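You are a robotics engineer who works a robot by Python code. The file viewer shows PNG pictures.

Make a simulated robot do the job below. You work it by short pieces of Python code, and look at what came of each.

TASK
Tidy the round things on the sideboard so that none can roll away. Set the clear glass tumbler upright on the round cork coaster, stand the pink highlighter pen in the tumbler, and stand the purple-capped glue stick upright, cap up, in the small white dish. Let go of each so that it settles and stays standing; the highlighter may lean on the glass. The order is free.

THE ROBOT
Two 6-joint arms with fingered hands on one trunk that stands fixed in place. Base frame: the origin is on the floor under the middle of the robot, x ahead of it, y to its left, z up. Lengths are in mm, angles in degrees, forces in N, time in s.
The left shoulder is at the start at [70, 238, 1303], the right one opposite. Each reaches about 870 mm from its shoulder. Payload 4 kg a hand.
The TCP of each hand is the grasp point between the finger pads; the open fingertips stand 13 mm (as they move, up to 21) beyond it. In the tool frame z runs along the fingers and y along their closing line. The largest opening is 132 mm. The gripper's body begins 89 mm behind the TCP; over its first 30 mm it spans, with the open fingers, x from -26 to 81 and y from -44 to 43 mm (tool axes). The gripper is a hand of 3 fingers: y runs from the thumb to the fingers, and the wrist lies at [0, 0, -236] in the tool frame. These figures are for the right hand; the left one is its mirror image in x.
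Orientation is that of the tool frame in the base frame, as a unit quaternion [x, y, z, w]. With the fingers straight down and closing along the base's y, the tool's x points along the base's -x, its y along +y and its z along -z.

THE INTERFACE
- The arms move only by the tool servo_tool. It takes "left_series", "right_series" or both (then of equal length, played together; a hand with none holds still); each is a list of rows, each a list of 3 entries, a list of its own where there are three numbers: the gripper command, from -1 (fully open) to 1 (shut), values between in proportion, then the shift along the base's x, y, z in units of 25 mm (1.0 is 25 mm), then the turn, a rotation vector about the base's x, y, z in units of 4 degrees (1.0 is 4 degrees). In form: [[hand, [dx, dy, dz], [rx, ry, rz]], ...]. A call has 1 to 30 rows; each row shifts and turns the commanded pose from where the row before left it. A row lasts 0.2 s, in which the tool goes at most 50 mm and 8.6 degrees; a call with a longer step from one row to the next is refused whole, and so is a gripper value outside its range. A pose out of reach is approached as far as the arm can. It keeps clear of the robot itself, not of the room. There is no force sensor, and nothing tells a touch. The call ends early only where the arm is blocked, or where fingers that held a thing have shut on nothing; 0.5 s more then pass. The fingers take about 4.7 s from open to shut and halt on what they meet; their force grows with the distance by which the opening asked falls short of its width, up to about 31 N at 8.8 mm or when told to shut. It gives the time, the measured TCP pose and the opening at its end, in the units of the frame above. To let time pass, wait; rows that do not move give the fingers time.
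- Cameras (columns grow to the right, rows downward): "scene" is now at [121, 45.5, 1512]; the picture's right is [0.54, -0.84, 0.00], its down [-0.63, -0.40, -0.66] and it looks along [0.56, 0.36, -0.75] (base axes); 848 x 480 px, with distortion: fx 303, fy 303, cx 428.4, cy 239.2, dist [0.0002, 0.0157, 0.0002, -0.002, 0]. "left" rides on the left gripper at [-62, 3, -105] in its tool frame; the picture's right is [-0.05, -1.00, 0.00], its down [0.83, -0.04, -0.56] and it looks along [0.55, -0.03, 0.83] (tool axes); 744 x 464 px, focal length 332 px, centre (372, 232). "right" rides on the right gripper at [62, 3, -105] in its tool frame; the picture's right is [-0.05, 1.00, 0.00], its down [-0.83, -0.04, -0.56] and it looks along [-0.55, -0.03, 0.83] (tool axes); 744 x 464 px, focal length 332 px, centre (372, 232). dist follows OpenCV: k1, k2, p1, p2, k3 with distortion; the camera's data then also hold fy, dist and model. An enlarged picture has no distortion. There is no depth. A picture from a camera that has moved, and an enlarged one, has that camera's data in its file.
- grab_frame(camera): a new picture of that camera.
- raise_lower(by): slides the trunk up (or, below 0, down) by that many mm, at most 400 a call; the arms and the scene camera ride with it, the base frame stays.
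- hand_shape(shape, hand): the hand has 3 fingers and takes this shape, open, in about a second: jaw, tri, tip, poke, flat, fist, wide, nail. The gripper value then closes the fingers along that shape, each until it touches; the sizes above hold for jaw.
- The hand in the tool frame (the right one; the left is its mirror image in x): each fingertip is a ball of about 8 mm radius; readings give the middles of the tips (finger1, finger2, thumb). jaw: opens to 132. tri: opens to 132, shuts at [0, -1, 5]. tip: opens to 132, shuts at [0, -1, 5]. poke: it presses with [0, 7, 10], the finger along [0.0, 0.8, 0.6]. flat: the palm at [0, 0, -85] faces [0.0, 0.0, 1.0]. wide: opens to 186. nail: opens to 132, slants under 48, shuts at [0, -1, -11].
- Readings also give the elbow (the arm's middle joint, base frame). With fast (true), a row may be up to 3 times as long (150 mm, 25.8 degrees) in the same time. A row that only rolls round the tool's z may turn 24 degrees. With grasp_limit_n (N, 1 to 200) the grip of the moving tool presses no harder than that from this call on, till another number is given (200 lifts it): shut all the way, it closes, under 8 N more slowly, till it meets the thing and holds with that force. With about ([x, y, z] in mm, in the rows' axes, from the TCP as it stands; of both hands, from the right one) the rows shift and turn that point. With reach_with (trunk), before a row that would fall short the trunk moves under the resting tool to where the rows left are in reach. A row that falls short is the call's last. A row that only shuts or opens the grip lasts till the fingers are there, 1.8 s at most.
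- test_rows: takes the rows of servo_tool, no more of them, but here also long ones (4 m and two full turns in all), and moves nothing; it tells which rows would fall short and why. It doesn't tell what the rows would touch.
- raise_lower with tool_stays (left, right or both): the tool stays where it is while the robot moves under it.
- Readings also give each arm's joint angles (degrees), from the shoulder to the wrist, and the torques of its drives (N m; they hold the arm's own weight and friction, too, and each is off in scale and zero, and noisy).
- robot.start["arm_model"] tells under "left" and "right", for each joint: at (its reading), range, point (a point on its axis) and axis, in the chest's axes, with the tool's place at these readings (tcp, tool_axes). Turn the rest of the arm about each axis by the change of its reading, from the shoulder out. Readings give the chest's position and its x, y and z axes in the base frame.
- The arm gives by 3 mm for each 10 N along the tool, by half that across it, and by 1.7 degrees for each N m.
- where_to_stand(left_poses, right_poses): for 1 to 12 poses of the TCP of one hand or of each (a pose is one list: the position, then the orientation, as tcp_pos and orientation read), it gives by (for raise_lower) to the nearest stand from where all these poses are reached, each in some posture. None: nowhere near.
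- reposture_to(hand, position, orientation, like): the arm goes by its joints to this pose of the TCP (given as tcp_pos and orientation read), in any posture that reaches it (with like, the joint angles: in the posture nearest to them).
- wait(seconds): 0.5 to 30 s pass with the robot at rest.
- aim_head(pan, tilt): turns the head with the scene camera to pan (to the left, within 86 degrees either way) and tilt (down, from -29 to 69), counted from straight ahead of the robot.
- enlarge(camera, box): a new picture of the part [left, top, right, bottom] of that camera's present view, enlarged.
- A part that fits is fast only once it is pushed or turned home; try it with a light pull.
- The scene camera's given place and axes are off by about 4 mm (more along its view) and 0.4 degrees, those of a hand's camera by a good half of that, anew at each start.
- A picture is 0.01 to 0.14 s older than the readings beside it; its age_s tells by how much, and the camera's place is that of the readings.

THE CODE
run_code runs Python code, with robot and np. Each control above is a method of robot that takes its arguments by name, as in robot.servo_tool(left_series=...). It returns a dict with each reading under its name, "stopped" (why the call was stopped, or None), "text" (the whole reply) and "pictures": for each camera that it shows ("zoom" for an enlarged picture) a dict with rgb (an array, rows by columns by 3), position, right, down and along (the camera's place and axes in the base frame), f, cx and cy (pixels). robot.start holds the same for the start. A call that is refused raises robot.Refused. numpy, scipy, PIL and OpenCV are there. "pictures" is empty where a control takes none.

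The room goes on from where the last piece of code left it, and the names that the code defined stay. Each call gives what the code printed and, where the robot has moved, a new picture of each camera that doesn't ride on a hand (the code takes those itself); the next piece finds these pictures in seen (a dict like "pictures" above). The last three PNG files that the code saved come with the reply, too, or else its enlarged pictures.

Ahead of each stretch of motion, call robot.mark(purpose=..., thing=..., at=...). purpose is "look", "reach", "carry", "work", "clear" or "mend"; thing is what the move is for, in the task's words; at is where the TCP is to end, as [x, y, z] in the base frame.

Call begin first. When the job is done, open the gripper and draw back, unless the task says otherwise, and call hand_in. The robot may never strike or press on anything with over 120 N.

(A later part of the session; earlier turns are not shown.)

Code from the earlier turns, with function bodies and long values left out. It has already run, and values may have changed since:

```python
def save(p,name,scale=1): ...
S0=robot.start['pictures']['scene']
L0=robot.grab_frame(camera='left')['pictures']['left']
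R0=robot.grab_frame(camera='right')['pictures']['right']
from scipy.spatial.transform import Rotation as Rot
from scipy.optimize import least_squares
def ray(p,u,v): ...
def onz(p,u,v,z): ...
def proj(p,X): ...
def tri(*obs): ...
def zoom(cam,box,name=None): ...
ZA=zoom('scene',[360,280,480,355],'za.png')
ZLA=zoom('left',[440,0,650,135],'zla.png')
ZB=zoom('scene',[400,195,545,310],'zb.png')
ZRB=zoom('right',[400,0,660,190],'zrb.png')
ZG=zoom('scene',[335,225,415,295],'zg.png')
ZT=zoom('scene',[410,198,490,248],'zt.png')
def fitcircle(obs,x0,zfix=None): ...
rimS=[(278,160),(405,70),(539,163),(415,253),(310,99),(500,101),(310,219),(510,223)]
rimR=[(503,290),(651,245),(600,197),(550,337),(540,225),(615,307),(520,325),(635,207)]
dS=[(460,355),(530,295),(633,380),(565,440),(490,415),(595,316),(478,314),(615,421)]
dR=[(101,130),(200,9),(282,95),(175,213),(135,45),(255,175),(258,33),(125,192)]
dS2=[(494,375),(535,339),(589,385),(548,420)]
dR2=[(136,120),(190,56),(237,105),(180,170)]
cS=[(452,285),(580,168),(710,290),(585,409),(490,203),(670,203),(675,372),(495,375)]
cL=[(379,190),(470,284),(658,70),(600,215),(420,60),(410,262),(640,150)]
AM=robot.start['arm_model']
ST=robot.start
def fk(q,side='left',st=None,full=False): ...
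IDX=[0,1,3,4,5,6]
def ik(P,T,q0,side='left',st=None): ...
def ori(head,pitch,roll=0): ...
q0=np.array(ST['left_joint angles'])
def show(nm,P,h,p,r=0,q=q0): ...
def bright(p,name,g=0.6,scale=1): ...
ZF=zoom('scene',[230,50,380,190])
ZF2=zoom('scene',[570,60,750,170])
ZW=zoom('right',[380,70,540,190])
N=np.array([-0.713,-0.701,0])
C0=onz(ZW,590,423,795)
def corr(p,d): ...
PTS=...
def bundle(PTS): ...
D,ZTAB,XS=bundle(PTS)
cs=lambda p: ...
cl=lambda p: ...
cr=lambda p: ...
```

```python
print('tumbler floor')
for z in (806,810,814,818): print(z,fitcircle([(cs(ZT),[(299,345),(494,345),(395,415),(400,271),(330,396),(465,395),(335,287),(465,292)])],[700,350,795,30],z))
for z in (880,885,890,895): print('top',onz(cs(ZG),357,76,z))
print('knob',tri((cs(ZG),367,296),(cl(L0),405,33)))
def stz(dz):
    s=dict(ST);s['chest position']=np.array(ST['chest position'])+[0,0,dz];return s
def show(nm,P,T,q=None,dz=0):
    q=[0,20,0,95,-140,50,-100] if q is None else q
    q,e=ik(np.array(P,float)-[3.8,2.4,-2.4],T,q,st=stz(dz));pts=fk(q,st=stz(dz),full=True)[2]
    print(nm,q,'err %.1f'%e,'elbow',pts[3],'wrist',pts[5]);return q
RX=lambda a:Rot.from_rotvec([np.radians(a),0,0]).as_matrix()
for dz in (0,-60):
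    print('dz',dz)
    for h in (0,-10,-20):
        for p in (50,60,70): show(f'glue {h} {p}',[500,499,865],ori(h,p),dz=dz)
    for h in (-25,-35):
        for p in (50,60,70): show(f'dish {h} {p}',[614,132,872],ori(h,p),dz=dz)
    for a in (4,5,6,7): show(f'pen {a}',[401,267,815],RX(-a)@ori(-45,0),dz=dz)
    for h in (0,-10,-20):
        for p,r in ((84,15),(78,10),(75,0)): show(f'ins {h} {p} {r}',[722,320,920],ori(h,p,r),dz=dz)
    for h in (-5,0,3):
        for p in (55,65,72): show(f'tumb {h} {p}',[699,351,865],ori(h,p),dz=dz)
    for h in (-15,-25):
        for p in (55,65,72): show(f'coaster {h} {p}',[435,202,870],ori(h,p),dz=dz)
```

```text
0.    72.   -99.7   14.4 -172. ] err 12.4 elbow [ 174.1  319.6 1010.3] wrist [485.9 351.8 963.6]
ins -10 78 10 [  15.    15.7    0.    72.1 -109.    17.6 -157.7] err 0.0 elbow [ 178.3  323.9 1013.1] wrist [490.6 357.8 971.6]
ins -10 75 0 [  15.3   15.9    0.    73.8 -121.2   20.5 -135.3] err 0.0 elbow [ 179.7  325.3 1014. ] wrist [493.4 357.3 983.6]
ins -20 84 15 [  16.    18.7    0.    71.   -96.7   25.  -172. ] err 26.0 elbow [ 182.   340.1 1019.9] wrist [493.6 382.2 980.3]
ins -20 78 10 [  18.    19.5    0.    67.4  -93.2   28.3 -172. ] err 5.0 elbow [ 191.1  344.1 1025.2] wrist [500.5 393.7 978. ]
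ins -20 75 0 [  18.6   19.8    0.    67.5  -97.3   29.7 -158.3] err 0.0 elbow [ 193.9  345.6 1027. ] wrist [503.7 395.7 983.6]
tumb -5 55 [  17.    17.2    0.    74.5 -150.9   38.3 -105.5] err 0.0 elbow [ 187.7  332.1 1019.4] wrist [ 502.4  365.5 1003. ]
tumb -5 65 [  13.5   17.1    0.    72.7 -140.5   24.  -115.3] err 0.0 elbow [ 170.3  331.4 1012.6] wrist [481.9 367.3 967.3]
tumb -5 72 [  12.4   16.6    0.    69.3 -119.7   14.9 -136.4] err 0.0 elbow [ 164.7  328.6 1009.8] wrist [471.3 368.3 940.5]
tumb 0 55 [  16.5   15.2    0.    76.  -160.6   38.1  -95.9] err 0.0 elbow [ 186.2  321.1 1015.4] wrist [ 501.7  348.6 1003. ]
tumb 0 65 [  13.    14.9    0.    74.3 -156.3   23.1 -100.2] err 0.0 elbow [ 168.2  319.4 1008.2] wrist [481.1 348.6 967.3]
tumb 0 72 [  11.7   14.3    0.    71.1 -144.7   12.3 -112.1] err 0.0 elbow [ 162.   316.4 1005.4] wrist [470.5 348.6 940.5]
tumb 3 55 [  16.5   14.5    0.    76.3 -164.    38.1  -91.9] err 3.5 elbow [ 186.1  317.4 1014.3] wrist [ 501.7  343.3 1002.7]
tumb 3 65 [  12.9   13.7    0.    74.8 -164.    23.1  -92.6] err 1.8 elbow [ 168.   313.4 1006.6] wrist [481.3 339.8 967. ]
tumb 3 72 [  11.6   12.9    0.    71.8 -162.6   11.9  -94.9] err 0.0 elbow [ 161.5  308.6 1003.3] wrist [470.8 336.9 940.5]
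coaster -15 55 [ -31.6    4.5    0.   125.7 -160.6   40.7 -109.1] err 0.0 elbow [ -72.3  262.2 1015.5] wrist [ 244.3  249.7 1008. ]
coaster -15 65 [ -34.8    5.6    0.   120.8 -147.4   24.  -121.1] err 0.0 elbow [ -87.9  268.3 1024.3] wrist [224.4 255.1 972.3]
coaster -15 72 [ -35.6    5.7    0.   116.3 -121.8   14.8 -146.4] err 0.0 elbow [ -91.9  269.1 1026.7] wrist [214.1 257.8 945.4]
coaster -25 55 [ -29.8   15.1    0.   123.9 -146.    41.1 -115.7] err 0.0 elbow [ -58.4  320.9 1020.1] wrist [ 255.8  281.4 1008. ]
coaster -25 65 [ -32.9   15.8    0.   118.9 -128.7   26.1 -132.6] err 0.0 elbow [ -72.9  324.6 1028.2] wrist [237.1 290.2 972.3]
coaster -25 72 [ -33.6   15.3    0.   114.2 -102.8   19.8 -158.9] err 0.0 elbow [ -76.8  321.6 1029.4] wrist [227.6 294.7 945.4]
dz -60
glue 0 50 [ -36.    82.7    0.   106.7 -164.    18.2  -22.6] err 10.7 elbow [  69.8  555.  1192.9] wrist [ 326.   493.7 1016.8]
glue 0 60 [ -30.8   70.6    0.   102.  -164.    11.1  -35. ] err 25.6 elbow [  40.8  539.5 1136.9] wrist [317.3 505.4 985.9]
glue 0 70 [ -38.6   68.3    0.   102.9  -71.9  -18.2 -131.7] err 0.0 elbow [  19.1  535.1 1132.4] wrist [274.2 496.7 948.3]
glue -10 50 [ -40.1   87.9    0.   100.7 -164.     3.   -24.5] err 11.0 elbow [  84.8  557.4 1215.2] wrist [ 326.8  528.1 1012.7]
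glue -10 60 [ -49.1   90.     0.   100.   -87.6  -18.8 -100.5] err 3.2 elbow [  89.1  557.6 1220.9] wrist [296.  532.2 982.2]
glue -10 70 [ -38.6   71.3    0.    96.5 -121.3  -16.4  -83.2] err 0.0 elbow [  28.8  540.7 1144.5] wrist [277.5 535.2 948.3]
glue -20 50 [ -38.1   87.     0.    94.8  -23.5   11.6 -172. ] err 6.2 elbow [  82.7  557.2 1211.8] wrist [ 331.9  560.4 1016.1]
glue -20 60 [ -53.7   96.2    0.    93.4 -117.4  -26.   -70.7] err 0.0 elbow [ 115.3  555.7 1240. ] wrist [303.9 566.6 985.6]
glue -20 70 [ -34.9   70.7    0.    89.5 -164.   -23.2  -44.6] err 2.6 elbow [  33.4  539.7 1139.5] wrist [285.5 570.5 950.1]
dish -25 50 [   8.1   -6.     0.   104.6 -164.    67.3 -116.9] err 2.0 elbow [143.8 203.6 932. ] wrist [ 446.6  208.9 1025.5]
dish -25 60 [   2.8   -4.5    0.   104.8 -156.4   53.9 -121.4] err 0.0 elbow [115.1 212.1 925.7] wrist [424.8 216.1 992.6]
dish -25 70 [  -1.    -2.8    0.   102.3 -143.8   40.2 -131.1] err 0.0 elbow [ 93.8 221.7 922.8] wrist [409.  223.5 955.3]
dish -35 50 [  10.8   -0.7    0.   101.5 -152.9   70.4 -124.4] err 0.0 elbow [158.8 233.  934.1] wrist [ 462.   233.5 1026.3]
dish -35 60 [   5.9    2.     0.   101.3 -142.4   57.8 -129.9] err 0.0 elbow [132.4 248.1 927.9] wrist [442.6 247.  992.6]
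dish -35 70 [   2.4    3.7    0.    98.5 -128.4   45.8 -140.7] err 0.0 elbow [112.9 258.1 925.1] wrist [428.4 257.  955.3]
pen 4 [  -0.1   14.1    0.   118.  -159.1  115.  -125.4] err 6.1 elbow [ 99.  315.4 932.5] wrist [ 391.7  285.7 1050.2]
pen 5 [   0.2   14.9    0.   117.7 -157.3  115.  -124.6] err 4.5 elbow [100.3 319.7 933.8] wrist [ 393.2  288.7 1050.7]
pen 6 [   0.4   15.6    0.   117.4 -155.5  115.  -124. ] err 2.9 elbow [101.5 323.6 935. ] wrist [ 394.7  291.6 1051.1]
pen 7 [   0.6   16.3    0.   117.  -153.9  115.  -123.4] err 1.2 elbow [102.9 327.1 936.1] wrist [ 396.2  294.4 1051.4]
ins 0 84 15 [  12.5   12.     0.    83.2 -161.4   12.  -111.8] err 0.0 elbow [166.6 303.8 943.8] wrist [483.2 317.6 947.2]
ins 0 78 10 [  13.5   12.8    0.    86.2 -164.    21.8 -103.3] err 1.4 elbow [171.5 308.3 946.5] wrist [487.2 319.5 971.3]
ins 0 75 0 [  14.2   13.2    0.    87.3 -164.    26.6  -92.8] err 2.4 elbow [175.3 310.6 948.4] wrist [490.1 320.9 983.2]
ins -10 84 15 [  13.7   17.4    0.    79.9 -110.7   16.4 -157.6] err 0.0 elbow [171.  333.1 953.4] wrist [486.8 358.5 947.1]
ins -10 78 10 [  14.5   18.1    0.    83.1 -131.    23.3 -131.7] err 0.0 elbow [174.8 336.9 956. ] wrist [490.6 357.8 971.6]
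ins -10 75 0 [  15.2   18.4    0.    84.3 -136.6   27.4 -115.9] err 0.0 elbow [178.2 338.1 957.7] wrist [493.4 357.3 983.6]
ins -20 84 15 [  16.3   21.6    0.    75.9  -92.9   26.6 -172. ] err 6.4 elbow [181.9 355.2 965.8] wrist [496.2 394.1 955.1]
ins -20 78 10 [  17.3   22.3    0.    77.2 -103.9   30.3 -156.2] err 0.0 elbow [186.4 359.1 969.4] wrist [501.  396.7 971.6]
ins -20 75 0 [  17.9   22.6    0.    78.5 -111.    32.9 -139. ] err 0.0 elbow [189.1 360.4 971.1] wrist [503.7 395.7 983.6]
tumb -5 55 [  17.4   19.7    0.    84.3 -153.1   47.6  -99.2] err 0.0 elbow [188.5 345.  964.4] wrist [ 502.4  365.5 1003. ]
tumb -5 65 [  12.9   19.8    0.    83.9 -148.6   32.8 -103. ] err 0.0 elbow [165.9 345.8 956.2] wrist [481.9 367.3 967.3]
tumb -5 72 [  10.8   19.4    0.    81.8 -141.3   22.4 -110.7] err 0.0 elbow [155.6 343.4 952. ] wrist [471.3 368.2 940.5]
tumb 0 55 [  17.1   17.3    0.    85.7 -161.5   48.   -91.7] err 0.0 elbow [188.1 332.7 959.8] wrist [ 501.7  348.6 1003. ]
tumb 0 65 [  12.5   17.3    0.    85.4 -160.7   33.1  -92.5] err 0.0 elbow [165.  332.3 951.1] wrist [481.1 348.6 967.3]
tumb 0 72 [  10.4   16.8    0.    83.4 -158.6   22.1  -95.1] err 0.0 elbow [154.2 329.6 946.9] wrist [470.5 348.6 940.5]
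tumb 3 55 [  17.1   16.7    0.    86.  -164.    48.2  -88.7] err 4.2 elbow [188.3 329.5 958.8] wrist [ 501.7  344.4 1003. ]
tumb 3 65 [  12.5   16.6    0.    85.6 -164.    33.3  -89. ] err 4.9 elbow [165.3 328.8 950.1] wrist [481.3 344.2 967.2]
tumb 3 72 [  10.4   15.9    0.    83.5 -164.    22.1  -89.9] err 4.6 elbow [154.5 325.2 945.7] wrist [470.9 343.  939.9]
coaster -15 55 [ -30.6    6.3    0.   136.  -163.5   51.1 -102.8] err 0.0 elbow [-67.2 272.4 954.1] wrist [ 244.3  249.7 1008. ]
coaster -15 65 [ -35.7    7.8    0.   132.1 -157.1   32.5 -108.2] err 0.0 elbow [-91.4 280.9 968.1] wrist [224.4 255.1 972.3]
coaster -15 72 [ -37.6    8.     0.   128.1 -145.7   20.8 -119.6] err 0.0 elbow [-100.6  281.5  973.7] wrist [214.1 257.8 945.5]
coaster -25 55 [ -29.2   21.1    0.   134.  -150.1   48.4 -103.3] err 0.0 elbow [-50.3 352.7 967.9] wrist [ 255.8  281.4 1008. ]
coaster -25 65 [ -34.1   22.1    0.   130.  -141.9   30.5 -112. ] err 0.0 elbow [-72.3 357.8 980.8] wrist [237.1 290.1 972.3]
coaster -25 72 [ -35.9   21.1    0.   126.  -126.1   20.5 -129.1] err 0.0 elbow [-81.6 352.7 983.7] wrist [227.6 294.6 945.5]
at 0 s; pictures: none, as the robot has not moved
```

```python
for z in (806,810,814,818): print(z,fitcircle([(cs(ZT),[(299,345),(494,345),(395,415),(400,271),(330,396),(465,395),(335,287),(465,292)])],[700,350,795,30],z)[0])
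for z in (880,885,890,895): print('top',onz(cs(ZG),357,76,z))
print('knob',tri((cs(ZG),367,296),(cl(L0),405,33)))
def show(nm,P,T,q=None,dz=0):
    q=[0,20,0,95,-140,50,-100] if q is None else q
    q,e=ik(np.array(P,float)-[3.8,2.4,-2.4],T,q,st=stz(dz))
    print(nm,np.round(q).astype(int),'err %.1f'%e);return q
for dz in (0,):
    for h in (10,0,-10,-20):
        for p in (40,50,60): show(f'glue {h} {p}',[500,499,865],ori(h,p),dz=dz)
    for h in (-25,-35):
        for p in (40,50,60): show(f'dish {h} {p}',[614,132,872],ori(h,p),dz=dz)
for dz in (0,-30):
    for a in (3,4,5,6): show(f'pen {dz} {a}',[401,267,815],RX(-a)@ori(-45,0),dz=dz)
for h in (0,-5,-10):
    for p,r in ((84,15),(78,10),(75,0)): show(f'ins {h} {p} {r}',[722,320,920],ori(h,p,r))
```

```text
806 [701.4 352.3 806.   32.1]
810 [698.1 350.6 810.   32. ]
814 [694.9 348.8 814.   31.8]
818 [691.6 347.1 818.   31.6]
top [507.1 507.5 880. ]
top [504.  503.9 885. ]
top [501.  500.2 890. ]
top [497.9 496.5 895. ]
knob (array([434.8, 444.8, 858.1]), [0.3, 0.3])
glue 10 40 [ -19   57    0  103 -146   42  -59] err 0.0
glue 10 50 [ -24   56    0  103 -163   30  -45] err 0.0
glue 10 60 [ -24   53    0   98 -164   18  -47] err 21.8
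glue 0 40 [ -20   61    0  100 -131   35  -75] err 0.0
glue 0 50 [ -26   61    0  100 -143   20  -65] err 0.0
glue 0 60 [ -28   56    0   96 -164    8  -50] err 2.2
glue -10 40 [ -20   63    0   95 -113   33  -99] err 0.0
glue -10 50 [ -26   63    0   94 -103   17 -109] err 0.0
glue -10 60 [ -27   59    0   91  -56    9 -160] err 0.0
glue -20 40 [ -17   62    0   90  -96   37 -123] err 0.0
glue -20 50 [ -22   62    0   88  -74   25 -144] err 0.0
glue -20 60 [ -23   59    0   84  -49   23 -172] err 4.7
dish -25 40 [  11   -5    0   94 -164   69 -117] err 12.2
dish -25 50 [   6   -6    0   96 -163   57 -120] err 0.0
dish -25 60 [   2   -4    0   95 -152   44 -128] err 0.0
dish -35 40 [  14   -3    0   92 -161   72 -126] err 0.0
dish -35 50 [   9   -1    0   93 -151   61 -130] err 0.0
dish -35 60 [   5    2    0   92 -138   50 -138] err 0.0
pen 0 3 [  -2   11    0  110 -164  107 -130] err 4.6
pen 0 4 [  -2   11    0  110 -164  107 -130] err 1.4
pen 0 5 [  -2   11    0  110 -163  107 -130] err 0.0
pen 0 6 [  -2   12    0  109 -161  106 -129] err 0.0
pen -30 3 [  -1   11    0  114 -164  112 -129] err 2.1
pen -30 4 [  -1   11    0  114 -163  112 -128] err 0.0
pen -30 5 [  -1   13    0  114 -161  112 -128] err 0.0
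pen -30 6 [  -1   14    0  113 -159  111 -127] err 0.0
ins 0 84 15 [  13   10    0   71 -103    3 -172] err 0.6
ins 0 78 10 [  14   11    0   76 -156   12 -113] err 0.0
ins 0 75 0 [  14   11    0   77 -161   17  -99] err 0.0
ins -5 84 15 [  14   13    0   72 -101    9 -172] err 6.3
ins -5 78 10 [  14   13    0   74 -129   14 -139] err 0.0
ins -5 75 0 [  14   14    0   76 -139   18 -118] err 0.0
ins -10 84 15 [  14   15    0   72 -100   14 -172] err 12.4
ins -10 78 10 [  15   16    0   72 -109   18 -158] err 0.0
ins -10 75 0 [  15   16    0   74 -121   20 -135] err 0.0
at 0 s; pictures: none, as the robot has not moved
```

```python
from scipy.interpolate import PchipInterpolator
CUR=dict(ST)
def pose(st=None):
    st=st or CUR
    return np.array(st['left_tcp_pos'],float),Rot.from_quat(st['left_orientation']).as_matrix()
G=lambda w:float(np.clip(1-2*w/132,-1,1))
def plan(wps,v=30,w=6,nmin=2,ease=.35,start=None):
    """wps: list of (pos, R, opening). One smooth path through them."""
    P0,T0=start or pose()
    Ps=[P0]+[np.array(a[0],float) for a in wps];Ts=[T0]+[a[1] for a in wps]
    rv=[Rot.from_matrix(T@T0.T).as_rotvec() for T in Ts]
    d=[max(np.linalg.norm(Ps[i+1]-Ps[i])/(wps[i][3] if len(wps[i])>3 else v),np.degrees(Rot.from_matrix(Ts[i+1]@Ts[i].T).magnitude())/w,1e-3) for i in range(len(wps))]
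    s=np.r_[0,np.cumsum(d)]
    f=PchipInterpolator(s,np.c_[np.array(Ps),np.array(rv)])
    n=max(nmin,int(np.ceil(s[-1]+min(3,s[-1]*.6))))
    a=min(ease,3/n);t=np.linspace(0,1,1001);vel=np.minimum(1,np.minimum(t,1-t)/a);cum=np.cumsum(vel);cum/=cum[-1]
    ss=np.interp(np.arange(1,n+1)/n,t,cum)*s[-1]
    rows=[];poses=[];Pp,Tp=P0,T0
    for x in ss:
        y=f(min(x,s[-1]));P=y[:3];T=Rot.from_rotvec(y[3:]).as_matrix()@T0
        k=min(max(np.searchsorted(s,x-1e-9)-1,0),len(wps)-1)
        rows.append([G(wps[k][2]),((P-Pp)/25).tolist(),(np.degrees(Rot.from_matrix(T@Tp.T).as_rotvec())/4).tolist()])
        poses.append((P,T));Pp,Tp=P,T
    return rows,poses
def check(rp,every=2):
    rows,poses=rp;q=np.array(CUR['left_joint angles']);off=pose()[0]-fk(q,st=CUR)[0]
    for i,(P,T) in enumerate(poses):
        qn,e=ik(P-off,T,q,st=CUR);dq=np.abs(qn-q).max();q=qn
        if i%every==0 or i==len(poses)-1 or e>.5: print(i,P,np.round(q).astype(int),'dq %.0f err %.1f'%(dq,e))
    print(len(rows),'rows; max step',max(np.linalg.norm(r[1]) for r in rows)*25,max(np.linalg.norm(r[2]) for r in rows)*4)
    print(robot.test_rows(left_series=rows[:30])['text'])
def run(rp,**kw):
    global CUR
    rows=rp[0] if isinstance(rp,tuple) else rp
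    r=robot.servo_tool(left_series=rows,**kw);CUR={**CUR,**r}
    print('stopped:',r['stopped'],'t',r['time'])
    for k in ('left_tcp_pos','left_orientation','left_grip_width','left_fingertips','left_joint angles','left_joint torques','chest position'): print(k,r.get(k))
    if isinstance(rp,tuple):
        P,T=pose();print('miss',P-rp[1][-1][0],np.degrees(Rot.from_matrix(T@rp[1][-1][1].T).as_rotvec()))
    return r
TG=ori(-10,55);GL=np.array([499.6,498.9,852.])
pre=GL-70*TG[:,2]
rp=plan([(pre,TG,60)],v=28,w=5);check(rp)
```

```text
0 [ 393.3  480.8 1195.2] [ 13 103   0 109 -74  98 -72] dq 4 err 0.0
1 [ 395.4  482.  1182.3] [ 21  90   0 110 -84 107 -70] dq 13 err 4.1
2 [ 398.9  484.  1160.9] [ 17  90   0 110 -85 103 -71] dq 4 err 16.6
3 [ 403.2  486.3 1135.3] [ 13  90   0 110 -88  97 -71] dq 6 err 30.6
4 [ 407.4  488.7 1109.7] [  8  90   0 110 -90  91 -72] dq 6 err 43.4
5 [ 411.6  491.1 1084.1] [  3  90   0 110 -93  85 -73] dq 7 err 54.9
6 [ 415.8  493.5 1058.4] [ -2  90   0 110 -95  77 -73] dq 7 err 64.8
7 [ 420.   495.8 1032.8] [ -8  90   0 110 -98  69 -73] dq 8 err 73.0
8 [ 424.2  498.2 1007.2] [ -14   90    0  109 -102   59  -73] dq 10 err 78.9
9 [428.4 500.6 981.6] [ -22   90    0  108 -107   46  -71] dq 13 err 81.6
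10 [432.6 502.9 956. ] [ -34   90    0  106 -120   26  -62] dq 20 err 78.3
11 [436.8 505.3 930.4] [ -52   90    0  100  -81  -15 -106] dq 44 err 59.0
12 [440.3 507.3 909.1] [-56  90   0  99 -90 -22 -98] dq 9 err 36.3
13 [442.4 508.5 896.4] [-58  90   0  99 -92 -24 -97] dq 2 err 22.3
14 [443.1 508.9 892.2] [-58  90   0  98 -92 -25 -97] dq 1 err 17.6
15 rows; max step 26.06441591521822 4.654240761447901
left hand would fall short: row 2, 3, 4, 5, 6, 7, 8, 9, 10, 11, 12, 13, 14, 15 (row 2: the arm can't take that pose from this posture; short by 6.0 mm and 1.0 degrees; the last pose is in reach with the trunk moved by 50.0 mm; with reach_with the robot looks for a place from which the rows are in reach)
left fingertips at the last pose, as now bent (base frame): [[465.0, 579.0, 900.0], [451.0, 582.0, 881.0], [431.0, 434.0, 891.0]]
at 0 s; pictures: scene
```

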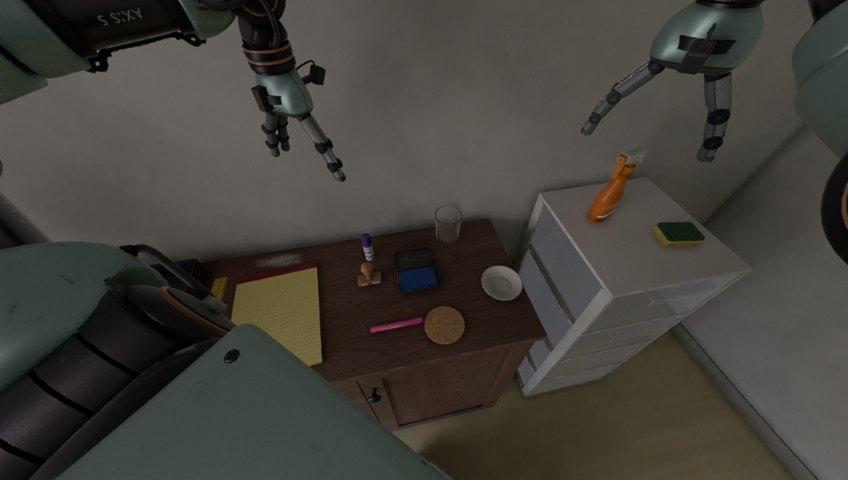

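```python
CB=np.array([845.2,273.1,798])
wall=lambda P:(np.asarray(P)-CB)@N+12
for h,p,back in((-10,55,70),(-5,50,70),(0,50,70),(0,45,70)):
    T=ori(h,p);pre=GL-back*T[:,2]
    print(h,p)
    for b in (70,35,0): q=show('  %d'%b,GL-b*T[:,2],T,q=[-25,60,0,95,-120,25,-90])
T=ori(-5,50);pre=GL-70*T[:,2];q1=show('pre',pre,T,q=[-25,60,0,95,-120,25,-90])
for t in np.linspace(0,1,9):
    P,Tt=fk(q0+(q1-q0)*t);print(P,wall(P),Tt[:,2].round(2).tolist())
T2=ori(25,55);pre2=GL-70*T2[:,2]+[0,0,15];q2=show('pre2',pre2,T2,q=[-25,50,0,95,-10,-45,140])
for t in np.linspace(0,1,9):
    P,Tt=fk(q0+(q2-q0)*t);print(P,wall(P),Tt[:,2].round(2).tolist())
```

```text
-10 55
  70 [-58  90   0  98 -92 -25 -97] err 17.6
  35 [ -39   72    0   97 -148   -3  -56] err 0.0
  0 [ -25   58    0   91  -87   13 -130] err 0.0
-5 50
  70 [ -54   90    0  104  -57  -20 -128] err 25.5
  35 [ -39   75    0  101 -164    8  -34] err 1.9
  0 [ -24   58    0   95 -122   18  -91] err 0.0
0 50
  70 [ -40   78    0  106 -164   17  -27] err 35.8
  35 [ -36   71    0  104 -164   15  -34] err 5.2
  0 [ -25   57    0   97 -140   20  -72] err 0.0
0 45
  70 [ -42   84    0  108 -164   21  -21] err 28.9
  35 [ -37   76    0  105 -155   19  -37] err 0.0
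  0 [ -22   58    0   98 -135   28  -75] err 0.0
pre [ -54   90    0  104  -57  -20 -128] err 25.5
[ 388.8  478.  1201.9] 193.76408019281985 [0.0, 0.0, -1.0]
[ 427.4  450.4 1150.5] 185.61577156287532 [0.09, -0.14, -0.99]
[ 458.   426.5 1102.9] 180.4861838347822 [0.19, -0.26, -0.95]
[ 481.4  410.  1058.9] 175.38755689894106 [0.3, -0.35, -0.89]
[ 497.3  403.8 1017.8] 168.41950306268777 [0.41, -0.39, -0.82]
[504.7 409.6 979. ] 159.10193783093948 [0.53, -0.38, -0.76]
[501.6 428.  942.3] 148.39783569397818 [0.64, -0.32, -0.7]
[486.  458.  908.6] 138.42907483202072 [0.73, -0.21, -0.65]
[456.3 497.6 880.1] 131.9547054618737 [0.79, -0.05, -0.61]
pre2 [-36  59   0 122 -11 -51 172] err 0.8
[ 388.8  478.  1201.9] 193.76408019281985 [0.0, 0.0, -1.0]
[ 435.9  400.  1156.3] 214.90493990656566 [0.15, -0.32, -0.94]
[ 474.2  332.7 1137.8] 234.74065781909405 [0.3, -0.58, -0.76]
[ 509.6  293.1 1135.5] 237.27814057215397 [0.47, -0.71, -0.53]
[ 541.8  289.5 1131.9] 216.85885492757413 [0.67, -0.68, -0.31]
[ 563.3  319.4 1110.3] 180.55281491225554 [0.85, -0.49, -0.2]
[ 561.3  371.3 1062. ] 145.5748379871647 [0.95, -0.21, -0.22]
[523.7 427.9 990.1] 132.74846891833076 [0.93, 0.09, -0.36]
[444.2 471.9 909.3] 158.50686958388835 [0.74, 0.35, -0.57]
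at 0 s; pictures: none, as the robot has not moved
```

```python
T1=ori(10,15);P1=np.array([485,482,1030.]);q1=show('via',P1,T1,q=[20,70,0,100,-100,100,-70])
for t in np.linspace(0,1,7):
    P,Tt,pts=fk(q0+(q1-q0)*t,full=True);print(P,round(wall(P)),round(wall(P+Tt@[-81,20,-105])),round(wall(P+Tt@[-20,84,10])),Tt[:,2].round(2).tolist(),pts[3])
TG=ori(0,50)
rows,poses=plan([([494,494,925],ori(8,32),50),(GL+3*TG[:,2],TG,50)],v=16,w=4,start=(P1,T1))
q=q1
for P,T in poses: q=show(str(P),P,T,q)
```

```text
via [  10   67    0  108 -116   93  -64] err 0.0
[ 388.8  478.  1201.9] 194 122 121 [0.0, 0.0, -1.0] [  81.4  544.6 1398.1]
[ 405.1  486.8 1173. ] 176 108 103 [0.04, 0.01, -1.0] [  88.7  553.  1362.5]
[ 421.3  492.1 1143.9] 161 95 89 [0.09, 0.02, -1.0] [  95.7  557.2 1326.1]
[ 437.2  493.9 1114.9] 148 86 77 [0.13, 0.02, -0.99] [ 102.5  557.  1289.4]
[ 452.7  492.3 1086.4] 138 79 69 [0.17, 0.03, -0.98] [ 108.9  552.6 1252.9]
[ 467.4  487.5 1058.8] 131 75 63 [0.22, 0.04, -0.98] [ 114.8  543.9 1217.1]
[ 481.2  479.6 1032.4] 127 73 61 [0.25, 0.04, -0.97] [ 120.3  531.1 1182.5]
[ 485.2  482.4 1027.4] [   9   67    0  108 -116   92  -64] err 0.0
[ 485.8  483.4 1019.6] [   7   68    0  108 -117   88  -63] err 0.0
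[ 486.8  485.2 1006.6] [   3   70    0  109 -117   83  -62] err 0.0
[488.1 487.1 991.2] [  -2   72    0  109 -118   76  -61] err 0.0
[489.4 488.9 976. ] [  -7   74    0  110 -119   69  -59] err 0.0
[490.7 490.6 960.8] [ -12   76    0  110 -121   62  -58] err 0.0
[492.1 492.2 945.7] [ -15   76    0  110 -124   56  -56] err 0.0
[493.5 493.5 930.7] [ -18   75    0  109 -128   51  -55] err 0.0
[494.9 494.7 915.8] [ -21   73    0  108 -132   46  -55] err 0.0
[496.4 495.9 901. ] [ -22   70    0  107 -136   41  -56] err 0.0
[497.9 496.9 886.3] [ -23   66    0  105 -139   36  -58] err 0.0
[499.5 497.8 871.7] [ -24   62    0  102 -141   30  -62] err 0.0
[500.8 498.5 859.6] [ -24   59    0   99 -141   25  -68] err 0.0
[501.6 498.8 852.4] [ -24   57    0   98 -140   22  -72] err 0.0
[501.9 498.9 850.1] [ -24   56    0   97 -139   21  -74] err 0.0
at 0 s; pictures: none, as the robot has not moved
```

```python
robot.mark(purpose='reach',thing='purple-capped glue stick',at=[502,499,850])
r=robot.reposture_to(hand='left',position=P1.tolist(),orientation=Rot.from_matrix(T1).as_quat().tolist(),like=q1.tolist())
CUR={**CUR,**r};print(r['text'])
L1=robot.grab_frame(camera='left')['pictures']['left'];bright(L1,'l1.png',.7,1.5)
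print(proj(L1,[[499.6,498.9,892],[499.6,498.9,798]]))
```

```text
time: 3.0
left_tcp_pos: [485.1, 482.7, 1031.2]
left_orientation: [-0.087, 0.988, 0.013, 0.131]
left_grip_width: 131.9
left_shape: jaw
left_fingertips: [[-12.2, 73.6, 5.0], [12.2, 73.9, 5.4], [0.2, -75.3, 4.9]]
left_joint angles: [9.8, 66.2, 0.0, 107.9, -117.0, 93.0, -64.1]
left_joint torques: [7.18, 17.79, 1.24, 1.85, -0.15, -0.18, -0.09]
left_elbow: [120.3, 529.3, 1183.9]
right_tcp_pos: [622.8, 8.0, 1280.0]
right_orientation: [0.0, 1.0, -0.001, -0.001]
right_grip_width: 131.8
right_shape: jaw
right_fingertips: [[11.7, 73.8, 4.4], [-12.1, 74.0, 5.0], [0.7, -74.7, 4.1]]
right_joint angles: [107.4, -22.5, 0.0, 7.3, 7.1, -113.4, -65.6]
right_joint torques: [23.52, 1.02, -0.28, 6.18, -0.09, 0.02, 0.02]
right_elbow: [344.2, -115.8, 1421.6]
trunk travel left (down, up): [-748.0, 192.0]
chest position: [4.2, 2.3, 1303.5]
chest axes: [[1.0, 0.0, -0.0028], [0.0, 1.0, -0.0017], [0.0028, 0.0017, 1.0]]
head pan, tilt: [32.6, 48.2]
[[352.1 141. ]
 [356.3 135.2]]
at 3 s; pictures: scene, l1.png
```

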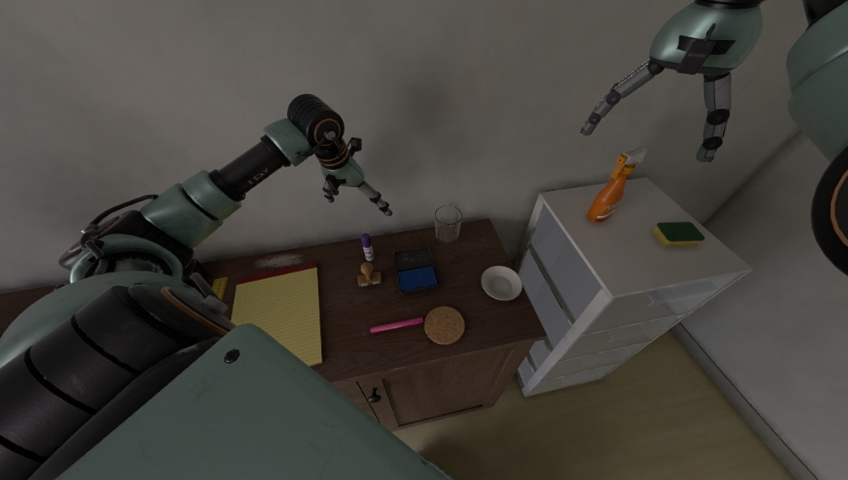

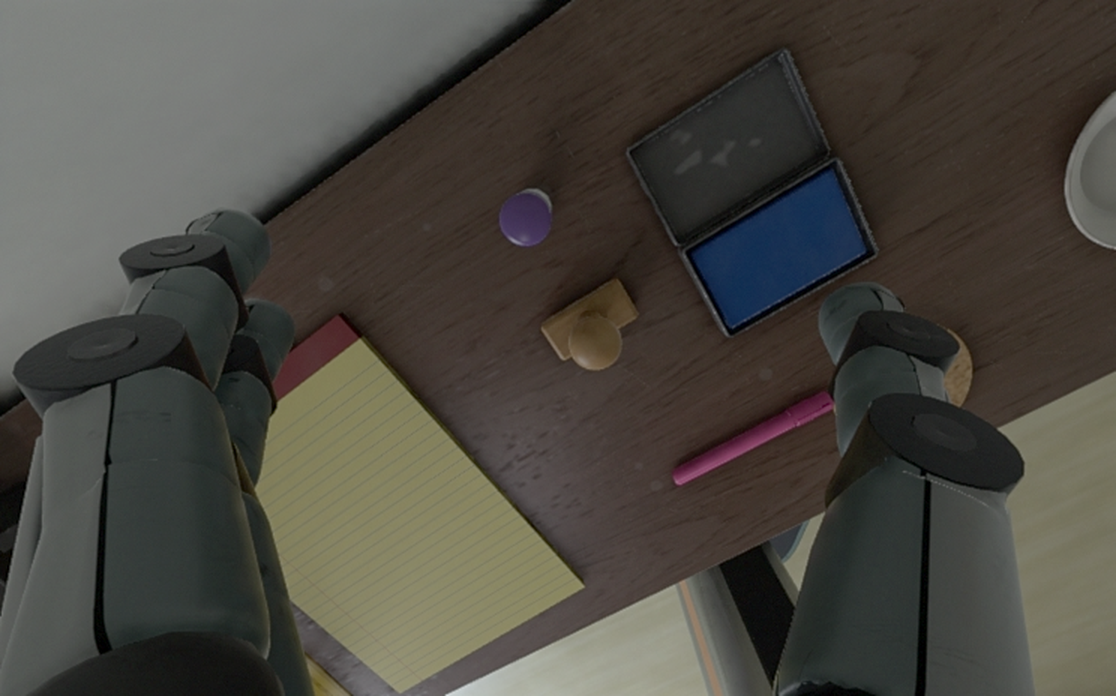

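```python
ZL1=zoom('left',[190,90,440,250]);bright(ZL1,'a.png',.7)
ZL2=zoom('left',[400,220,590,340]);bright(ZL2,'b.png',.7)
ZL3=zoom('left',[370,0,600,150]);bright(ZL3,'c.png',.7)
```

```text
at 3 s; pictures: a.png, b.png, c.png
```

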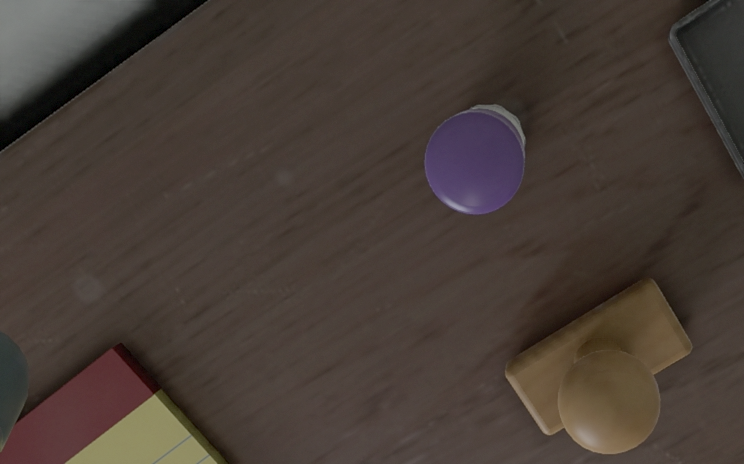

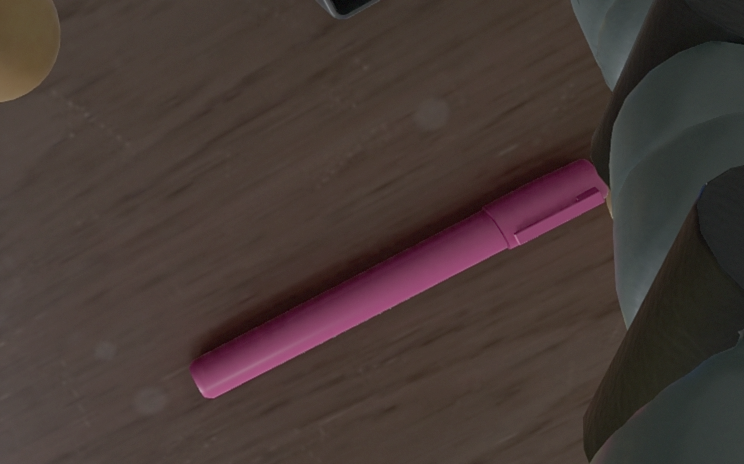

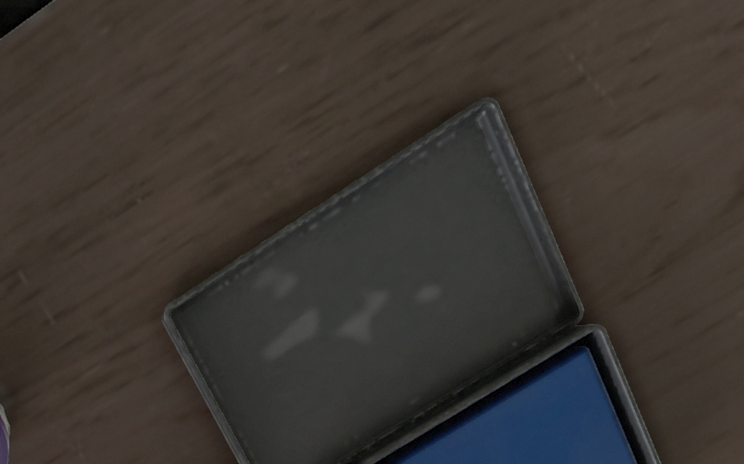

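```python
PTS[0][1].append(('l',ZL2,432,114));PTS[1][1].append(('l',ZL2,105,351));PTS[2][1].append(('l',ZL2,149,402))
PTS[3][1].append(('l',ZL2,201,380));PTS[4][1].append(('l',ZL2,497,229));PTS[8][1].append(('l',ZL3,490,101))
PTS+= [(0,[('s',ZG,35,219),('l',ZL1,87,288)]),(0,[('s',ZG,231,200),('l',ZL1,283,177)]),(None,[('s',ZG,357,77),('l',ZL1,474.5,162.5)]),(None,[('s',ZG,367,296),('l',ZL1,609,401),('l',L0,405,33)]),(None,[('s',ZG,552,190),('l',ZL3,167,312)])]
D,ZTAB,XS=bundle(PTS);print({k:np.round(v,2).tolist() for k,v in D.items()});print(XS)
print('rim',fitcircle([(cs(ZT),rimS),(cr(ZRB),rimR)],[700,350,890,40])[0])
print('dish',fitcircle([(cs(ZB),dS),(cr(ZRB),dR)],[600,150,820,60])[0])
print('glue base',fitcircle([(cs(ZG),[(361,226),(372,241),(390,245),(410,237),(419,220)])],[502,497,795,12],ZTAB)[0])
```

```text
table 798.6406162846297 +- 2.510538600498977 chi2 46.685509750924496
{'s': [-0.56, 0.95, 7.32, -0.05, -0.38, -0.43], 'l': [3.08, -0.96, 4.75, -0.31, -0.07, -0.16], 'r': [0.13, -1.57, -1.73, 0.22, 0.02, -0.07]}
[[417.3 302.7 798.7]
 [320.6 372.5 798.5]
 [306.  353.6 798.8]
 [320.7 343.3 805.5]
 [389.6 274.5 805.7]
 [741.7 247.2 798.7]
 [839.4 273.5 798.6]
 [632.6 457.7 798.6]
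 [617.9 369.7 805.8]
 [412.4 625.9 798.8]
 [466.7 562.9 798.6]
 [494.8 496.2 892.5]
 [431.3 442.5 859. ]
 [542.2 445.  806.9]]
rim [693.7 351.  891.2  39.6]
dish [609.8 132.4 823.9  54.5]
glue base [495.2 496.9 798.6  12.4]
at 3 s; pictures: none, as the robot has not moved
```

```python
GL=np.array([496,498,852.]);TG=ori(-2,52)
goal=GL+4*TG[:,2]+0.7*TG[:,1]
rp=plan([([491,494,925],ori(7,33),52),(goal,TG,52)],v=16,w=4)
t=robot.test_rows(left_series=rp[0])['text'];print(t)
if 'short' not in t:
    robot.mark(purpose='reach',thing='purple-capped glue stick',at=goal.round().tolist())
    run(rp)
    L2=robot.grab_frame(camera='left')['pictures']['left'];bright(L2,'l1.png',.7,1.5)
    Z2=zoom('scene',[300,190,420,290]);bright(Z2,'a.png',.7)
    print(proj(L2,[[496,498,892],[496,498,798]])*1.5)
```

```text
every row is in reach
left fingertips at the last pose, as now bent (base frame): [[513.0, 571.0, 855.0], [499.0, 572.0, 836.0], [499.0, 423.0, 846.0]]
stopped: None t 6.4
left_tcp_pos [499.3, 498.3, 848.1]
left_orientation [0.017, 0.9, -0.009, 0.436]
left_grip_width 51.4
left_fingertips [[-11.7, 32.8, 5.3], [12.1, 32.3, 4.1], [0.0, -35.5, 4.1]]
left_joint angles [-24.3, 56.0, 0.0, 95.2, -132.0, 16.9, -82.6]
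left_joint torques [2.81, 16.21, 1.33, 2.49, -0.23, -0.73, -0.19]
chest position [3.8, 2.6, 1302.4]
miss [ 0.1 -0.3 -1.4] [-0.1  0.3 -0.2]
[[570.1 242.3]
 [551.1 384.7]]
at 6 s; pictures: scene, l1.png, a.png
```

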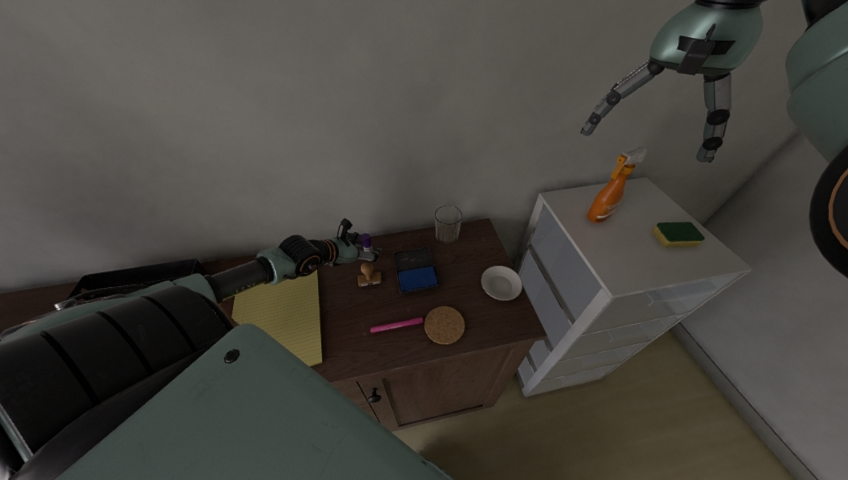

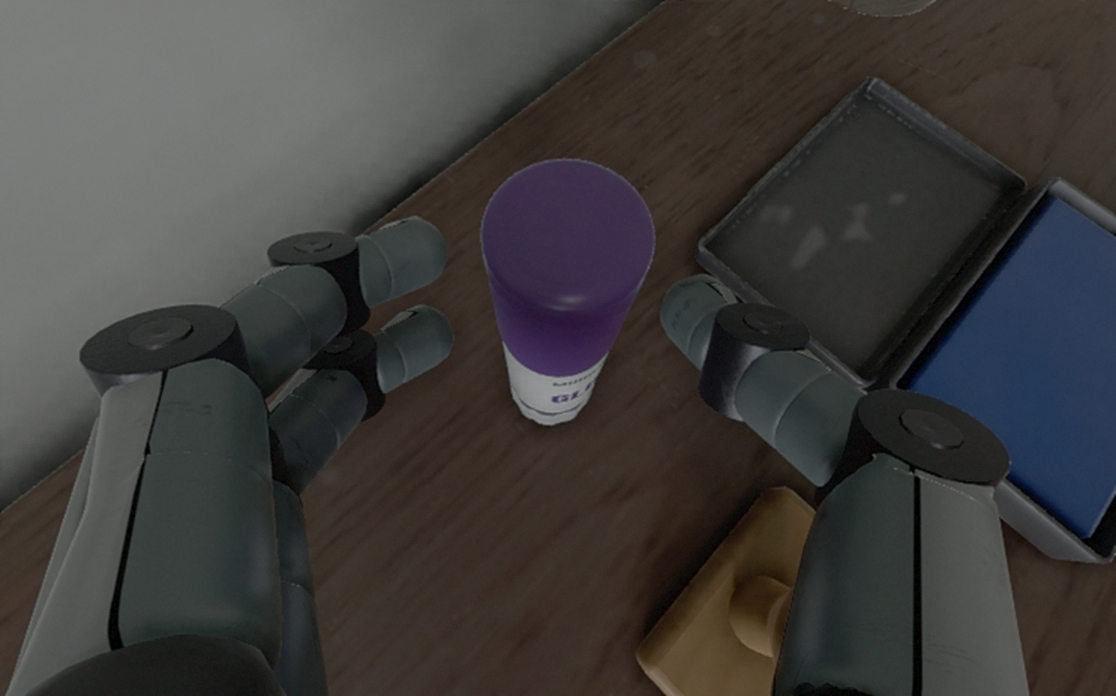

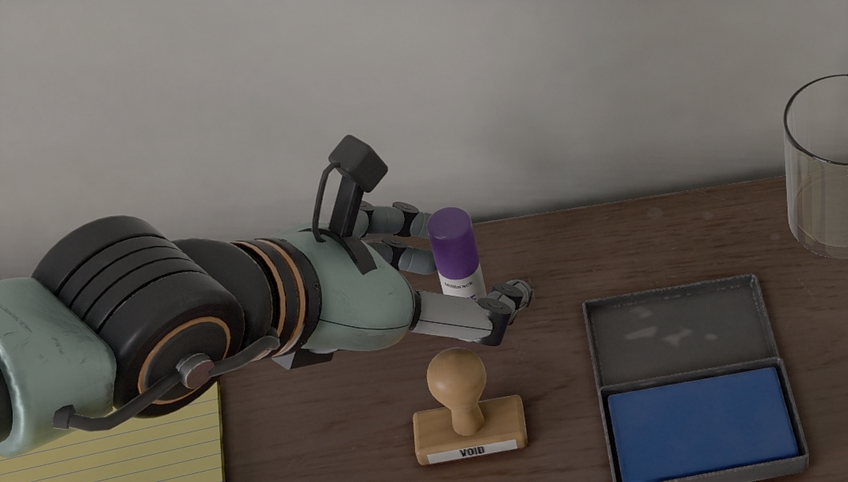

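```python
def tool(X,st=None):
    P,T=pose(st);return (np.asarray(X)-P)@T
def base(x,st=None):
    P,T=pose(st);return np.asarray(x)@T.T+P
def ontoolx(p,u,v,x):
    o,d=ray(p,u,v);P,T=pose();o=(o-P)@T;d=d@T;return o+d*(x-o[0])/d[0]
for nm,u,v,x in(('thumb pip',932,430,-13),('thumb dip',762,322,-11),('f pip',160,335,-24),('f dip',312,245,-22)):
    a=ontoolx(L2,u/1.5,v/1.5,x);print(nm,a,base(a))
print('tips',base(CUR['left_fingertips']),proj(L2,base(CUR['left_fingertips']))*1.5,proj(cl(L2),base(CUR['left_fingertips']))*1.5)
print('glue top',tri((L2,568/1.5,234/1.5),(ZL1,474.5,162.5)),tri((L2,568/1.5,234/1.5),(ZL1,474.5,162.5),(cs(ZG),357,77)))
ZL4=zoom('left',[240,90,540,300]);bright(ZL4,'a.png',.7)
ZL5=zoom('left',[400,0,700,187]);bright(ZL5,'b.png',.7)
print(proj(ZL4,base(CUR['left_fingertips'])))
```

```text
thumb pip [-13.  -56.  -48.6] [467.1 443.5 888.5]
thumb dip [-11.  -42.4 -14.6] [493.  456.1 865.9]
f pip [-24.   53.7 -48.2] [478.4 552.9 896.7]
f dip [-22.   49.1 -11.6] [505.7 547.2 872.5]
tips [[512.  530.6 854. ]
 [496.3 530.7 836. ]
 [501.2 462.7 845.6]] [[420.5 262.2]
 [430.4 348.7]
 [697.1 320.3]] [[401.9 259.7]
 [414.1 349.4]
 [690.6 320.8]]
glue top (array([495.9, 498.9, 894.7]), [0.4, 0.4]) (array([496.5, 498.5, 891.2]), [1.3, 1.2, 1.1])
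[[129.6 187.5]
 [144.3 314.8]
 [537.1 273. ]]
at 6 s; pictures: a.png, b.png
```

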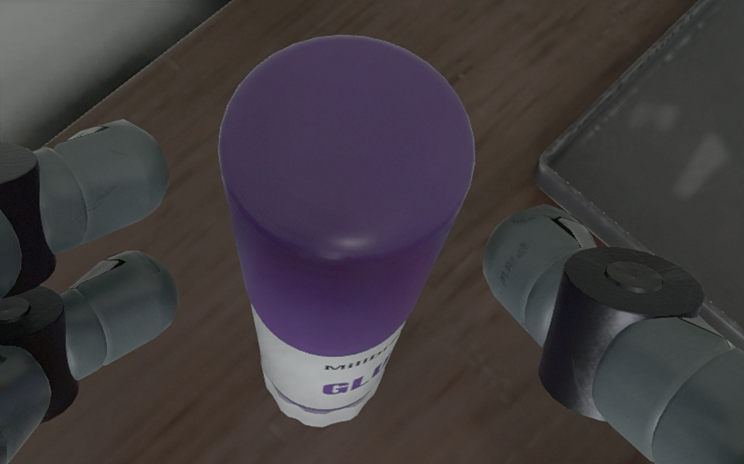

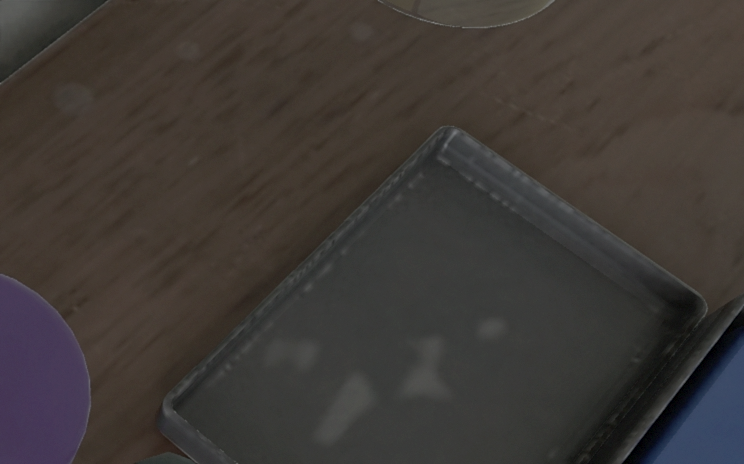

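```python
TIPS=[(ZL4,base(CUR['left_fingertips'][0]),122,168),(ZL4,base(CUR['left_fingertips'][1]),137,292),(ZL4,base(CUR['left_fingertips'][2]),530,252),
 (L0,base(ST['left_fingertips'][0],ST),236/1.5,243/1.5),(L0,base(ST['left_fingertips'][2],ST),853/1.5,317/1.5)]
for p,X,u,v in TIPS: print(proj(p,X),u,v)
PTS[7][1].append(('l',ZL5,73,98));PTS[8][1].append(('l',ZL5,449,129));PTS[13][1].append(('l',ZL5,163,408));PTS[11][1].append(('l',ZL4,346,150))
PTS+=[(0,[('s',ZT,126,353),('l',ZL5,188,51)]),(0,[('s',ZT,260,396),('l',ZL5,363,32)])]
def bundle(PTS,verbose=False):
    keys=sorted({(o[0],)+tuple(np.round(o[1]['position'])) for h,ob in PTS for o in ob});nk=len(keys)
    o0=19+6*nk
    x0=np.r_[np.zeros(18),798,np.zeros(6*nk),np.concatenate([tri(*[o[1:] for o in ob])[0] for h,ob in PTS])]
    def res(x,vb=False):
        D={'s':x[:6],'l':x[6:12],'r':x[12:18]};E=x[19:o0].reshape(-1,6)
        r=list(x[:6]/[2.5,2.5,5,.3,.3,.3])+list(x[6:12]/[1.7,1.7,3,.2,.2,.2])+list(x[12:18]/[1.7,1.7,3,.2,.2,.2])+list((E/[.6,.6,.6,.12,.12,.12]).ravel())
        for p,X,u,v in TIPS:
            o,d=ray(corr(p,D['l']),u,v);r+=list(np.cross(X-o,d)/1.2)
        for i,(h,ob) in enumerate(PTS):
            X=x[o0+3*i:o0+3+3*i]
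            if h is not None: r.append((X[2]-x[18]-h)/.4)
            for c,p,u,v in ob:
                k=keys.index((c,)+tuple(np.round(p['position'])))
                o,d=ray(corr(p,D[c]+E[k]),u,v);e=np.cross(X-o,d);r+=list(e/(.3+np.linalg.norm(X-o)/2500))
                if vb and np.linalg.norm(e)>.8: print(i,c,u,v,np.linalg.norm(e))
        return np.array(r)
    s=least_squares(res,x0);x=s.x;res(x,True)
    cov=np.linalg.inv(s.jac.T@s.jac)
    print('table',x[18],'+-',np.sqrt(cov[18,18]),'chi2',2*s.cost)
    for k,e in zip(keys,x[19:o0].reshape(-1,6)): print(k[0],np.array(k[1:]),np.round(e,2).tolist())
    return {'s':x[:6],'l':x[6:12],'r':x[12:18]},x[18],x[o0:].reshape(-1,3)
D,ZTAB,XS=bundle(PTS);print({k:np.round(v,2).tolist() for k,v in D.items()});print(XS)
print('rim',fitcircle([(cs(ZT),rimS),(cr(ZRB),rimR)],[700,350,890,40])[0])
print('dish',fitcircle([(cs(ZB),dS),(cr(ZRB),dR)],[600,150,820,60])[0])
print('glue base',fitcircle([(cs(ZG),[(361,226),(372,241),(390,245),(410,237),(419,220)])],[502,497,795,12],ZTAB)[0])
print('glue base L',fitcircle([(cl(ZL4),[(268,392),(283,414),(322,426),(357,416),(376,392)])],[502,497,795,12],ZTAB)[0])
```

```text
[[129.6 187.5]] 122 168
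[[144.3 314.8]] 137 292
[[537.1 273. ]] 530 252
[[165.6 169.5]] 157.33333333333334 162.0
[[567.2 217.9]] 568.6666666666666 211.33333333333334
table 800.0245024482502 +- 1.4864608157125105 chi2 31.164285241695772
l [ 455.  484. 1304.] [0.05, 0.26, 0.23, -0.09, -0.05, 0.06]
l [456. 503. 961.] [0.01, -0.22, 0.2, -0.02, -0.04, -0.0]
l [ 517.  491. 1146.] [0.04, -0.23, -0.28, 0.04, 0.05, -0.05]
r [ 561.   12. 1385.] [-0.01, -0.12, -0.12, 0.1, 0.01, -0.0]
s [ 121.   46. 1512.] [-0.07, 0.05, 0.03, -0.01, -0.06, -0.04]
{'s': [-1.22, 0.89, 2.37, -0.05, -0.36, -0.28], 'l': [1.21, 1.95, 2.41, -0.29, -0.09, -0.0], 'r': [-0.08, -1.0, -3.1, 0.27, 0.03, -0.01]}
[[414.6 303.  800.1]
 [317.7 373.5 799.9]
 [302.9 354.5 800.1]
 [317.8 344.1 806.9]
 [386.8 274.8 807.1]
 [739.9 247.2 800. ]
 [837.6 273.4 800. ]
 [631.  458.4 800. ]
 [616.3 370.  807.5]
 [410.4 627.9 800. ]
 [464.9 564.6 800. ]
 [493.  497.6 893.7]
 [429.1 443.5 860.6]
 [540.6 446.1 807. ]
 [647.8 427.6 800. ]
 [656.1 380.2 800.1]]
rim [693.3 350.9 892.4  39.7]
dish [609.2 132.2 823.5  54.7]
glue base [494.  497.5 800.   12.4]
glue base L [492.9 497.1 800.   13.1]
at 6 s; pictures: none, as the robot has not moved
```

```python
P,T=pose()
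goal=P+[-9.3,1.0,12]
robot.mark(purpose='reach',thing='purple-capped glue stick',at=goal.round().tolist())
rows,poses=plan([(goal,T,34)],v=10,nmin=3)
rows+=[[1,[0,0,0],[0,0,0]]]
run((rows,poses),grasp_limit_n=8)
SG=dict(CUR)
L3=robot.grab_frame(camera='left')['pictures']['left'];bright(L3,'l1.png',.7,1.5)
ZL6=zoom('left',[240,90,540,300]);bright(ZL6,'b.png',.7)
Z3=zoom('scene',[335,225,415,295]);bright(Z3,'a.png',.7)
```

```text
stopped: None t 8.7
left_tcp_pos [490.7, 499.0, 860.8]
left_orientation [0.017, 0.9, -0.009, 0.436]
left_grip_width 19.9
left_fingertips [[-11.9, 15.6, 5.3], [12.6, 17.1, 5.1], [0.3, -18.8, 3.6]]
left_joint angles [-29.0, 61.7, 0.0, 98.3, -140.5, 14.2, -68.4]
left_joint torques [2.79, 15.62, 1.55, 1.92, -0.2, -0.58, -0.26]
chest position [3.8, 2.7, 1302.4]
miss [ 0.7 -0.3  0.7] [0. 0. 0.]
at 9 s; pictures: scene, l1.png, b.png, a.png
```

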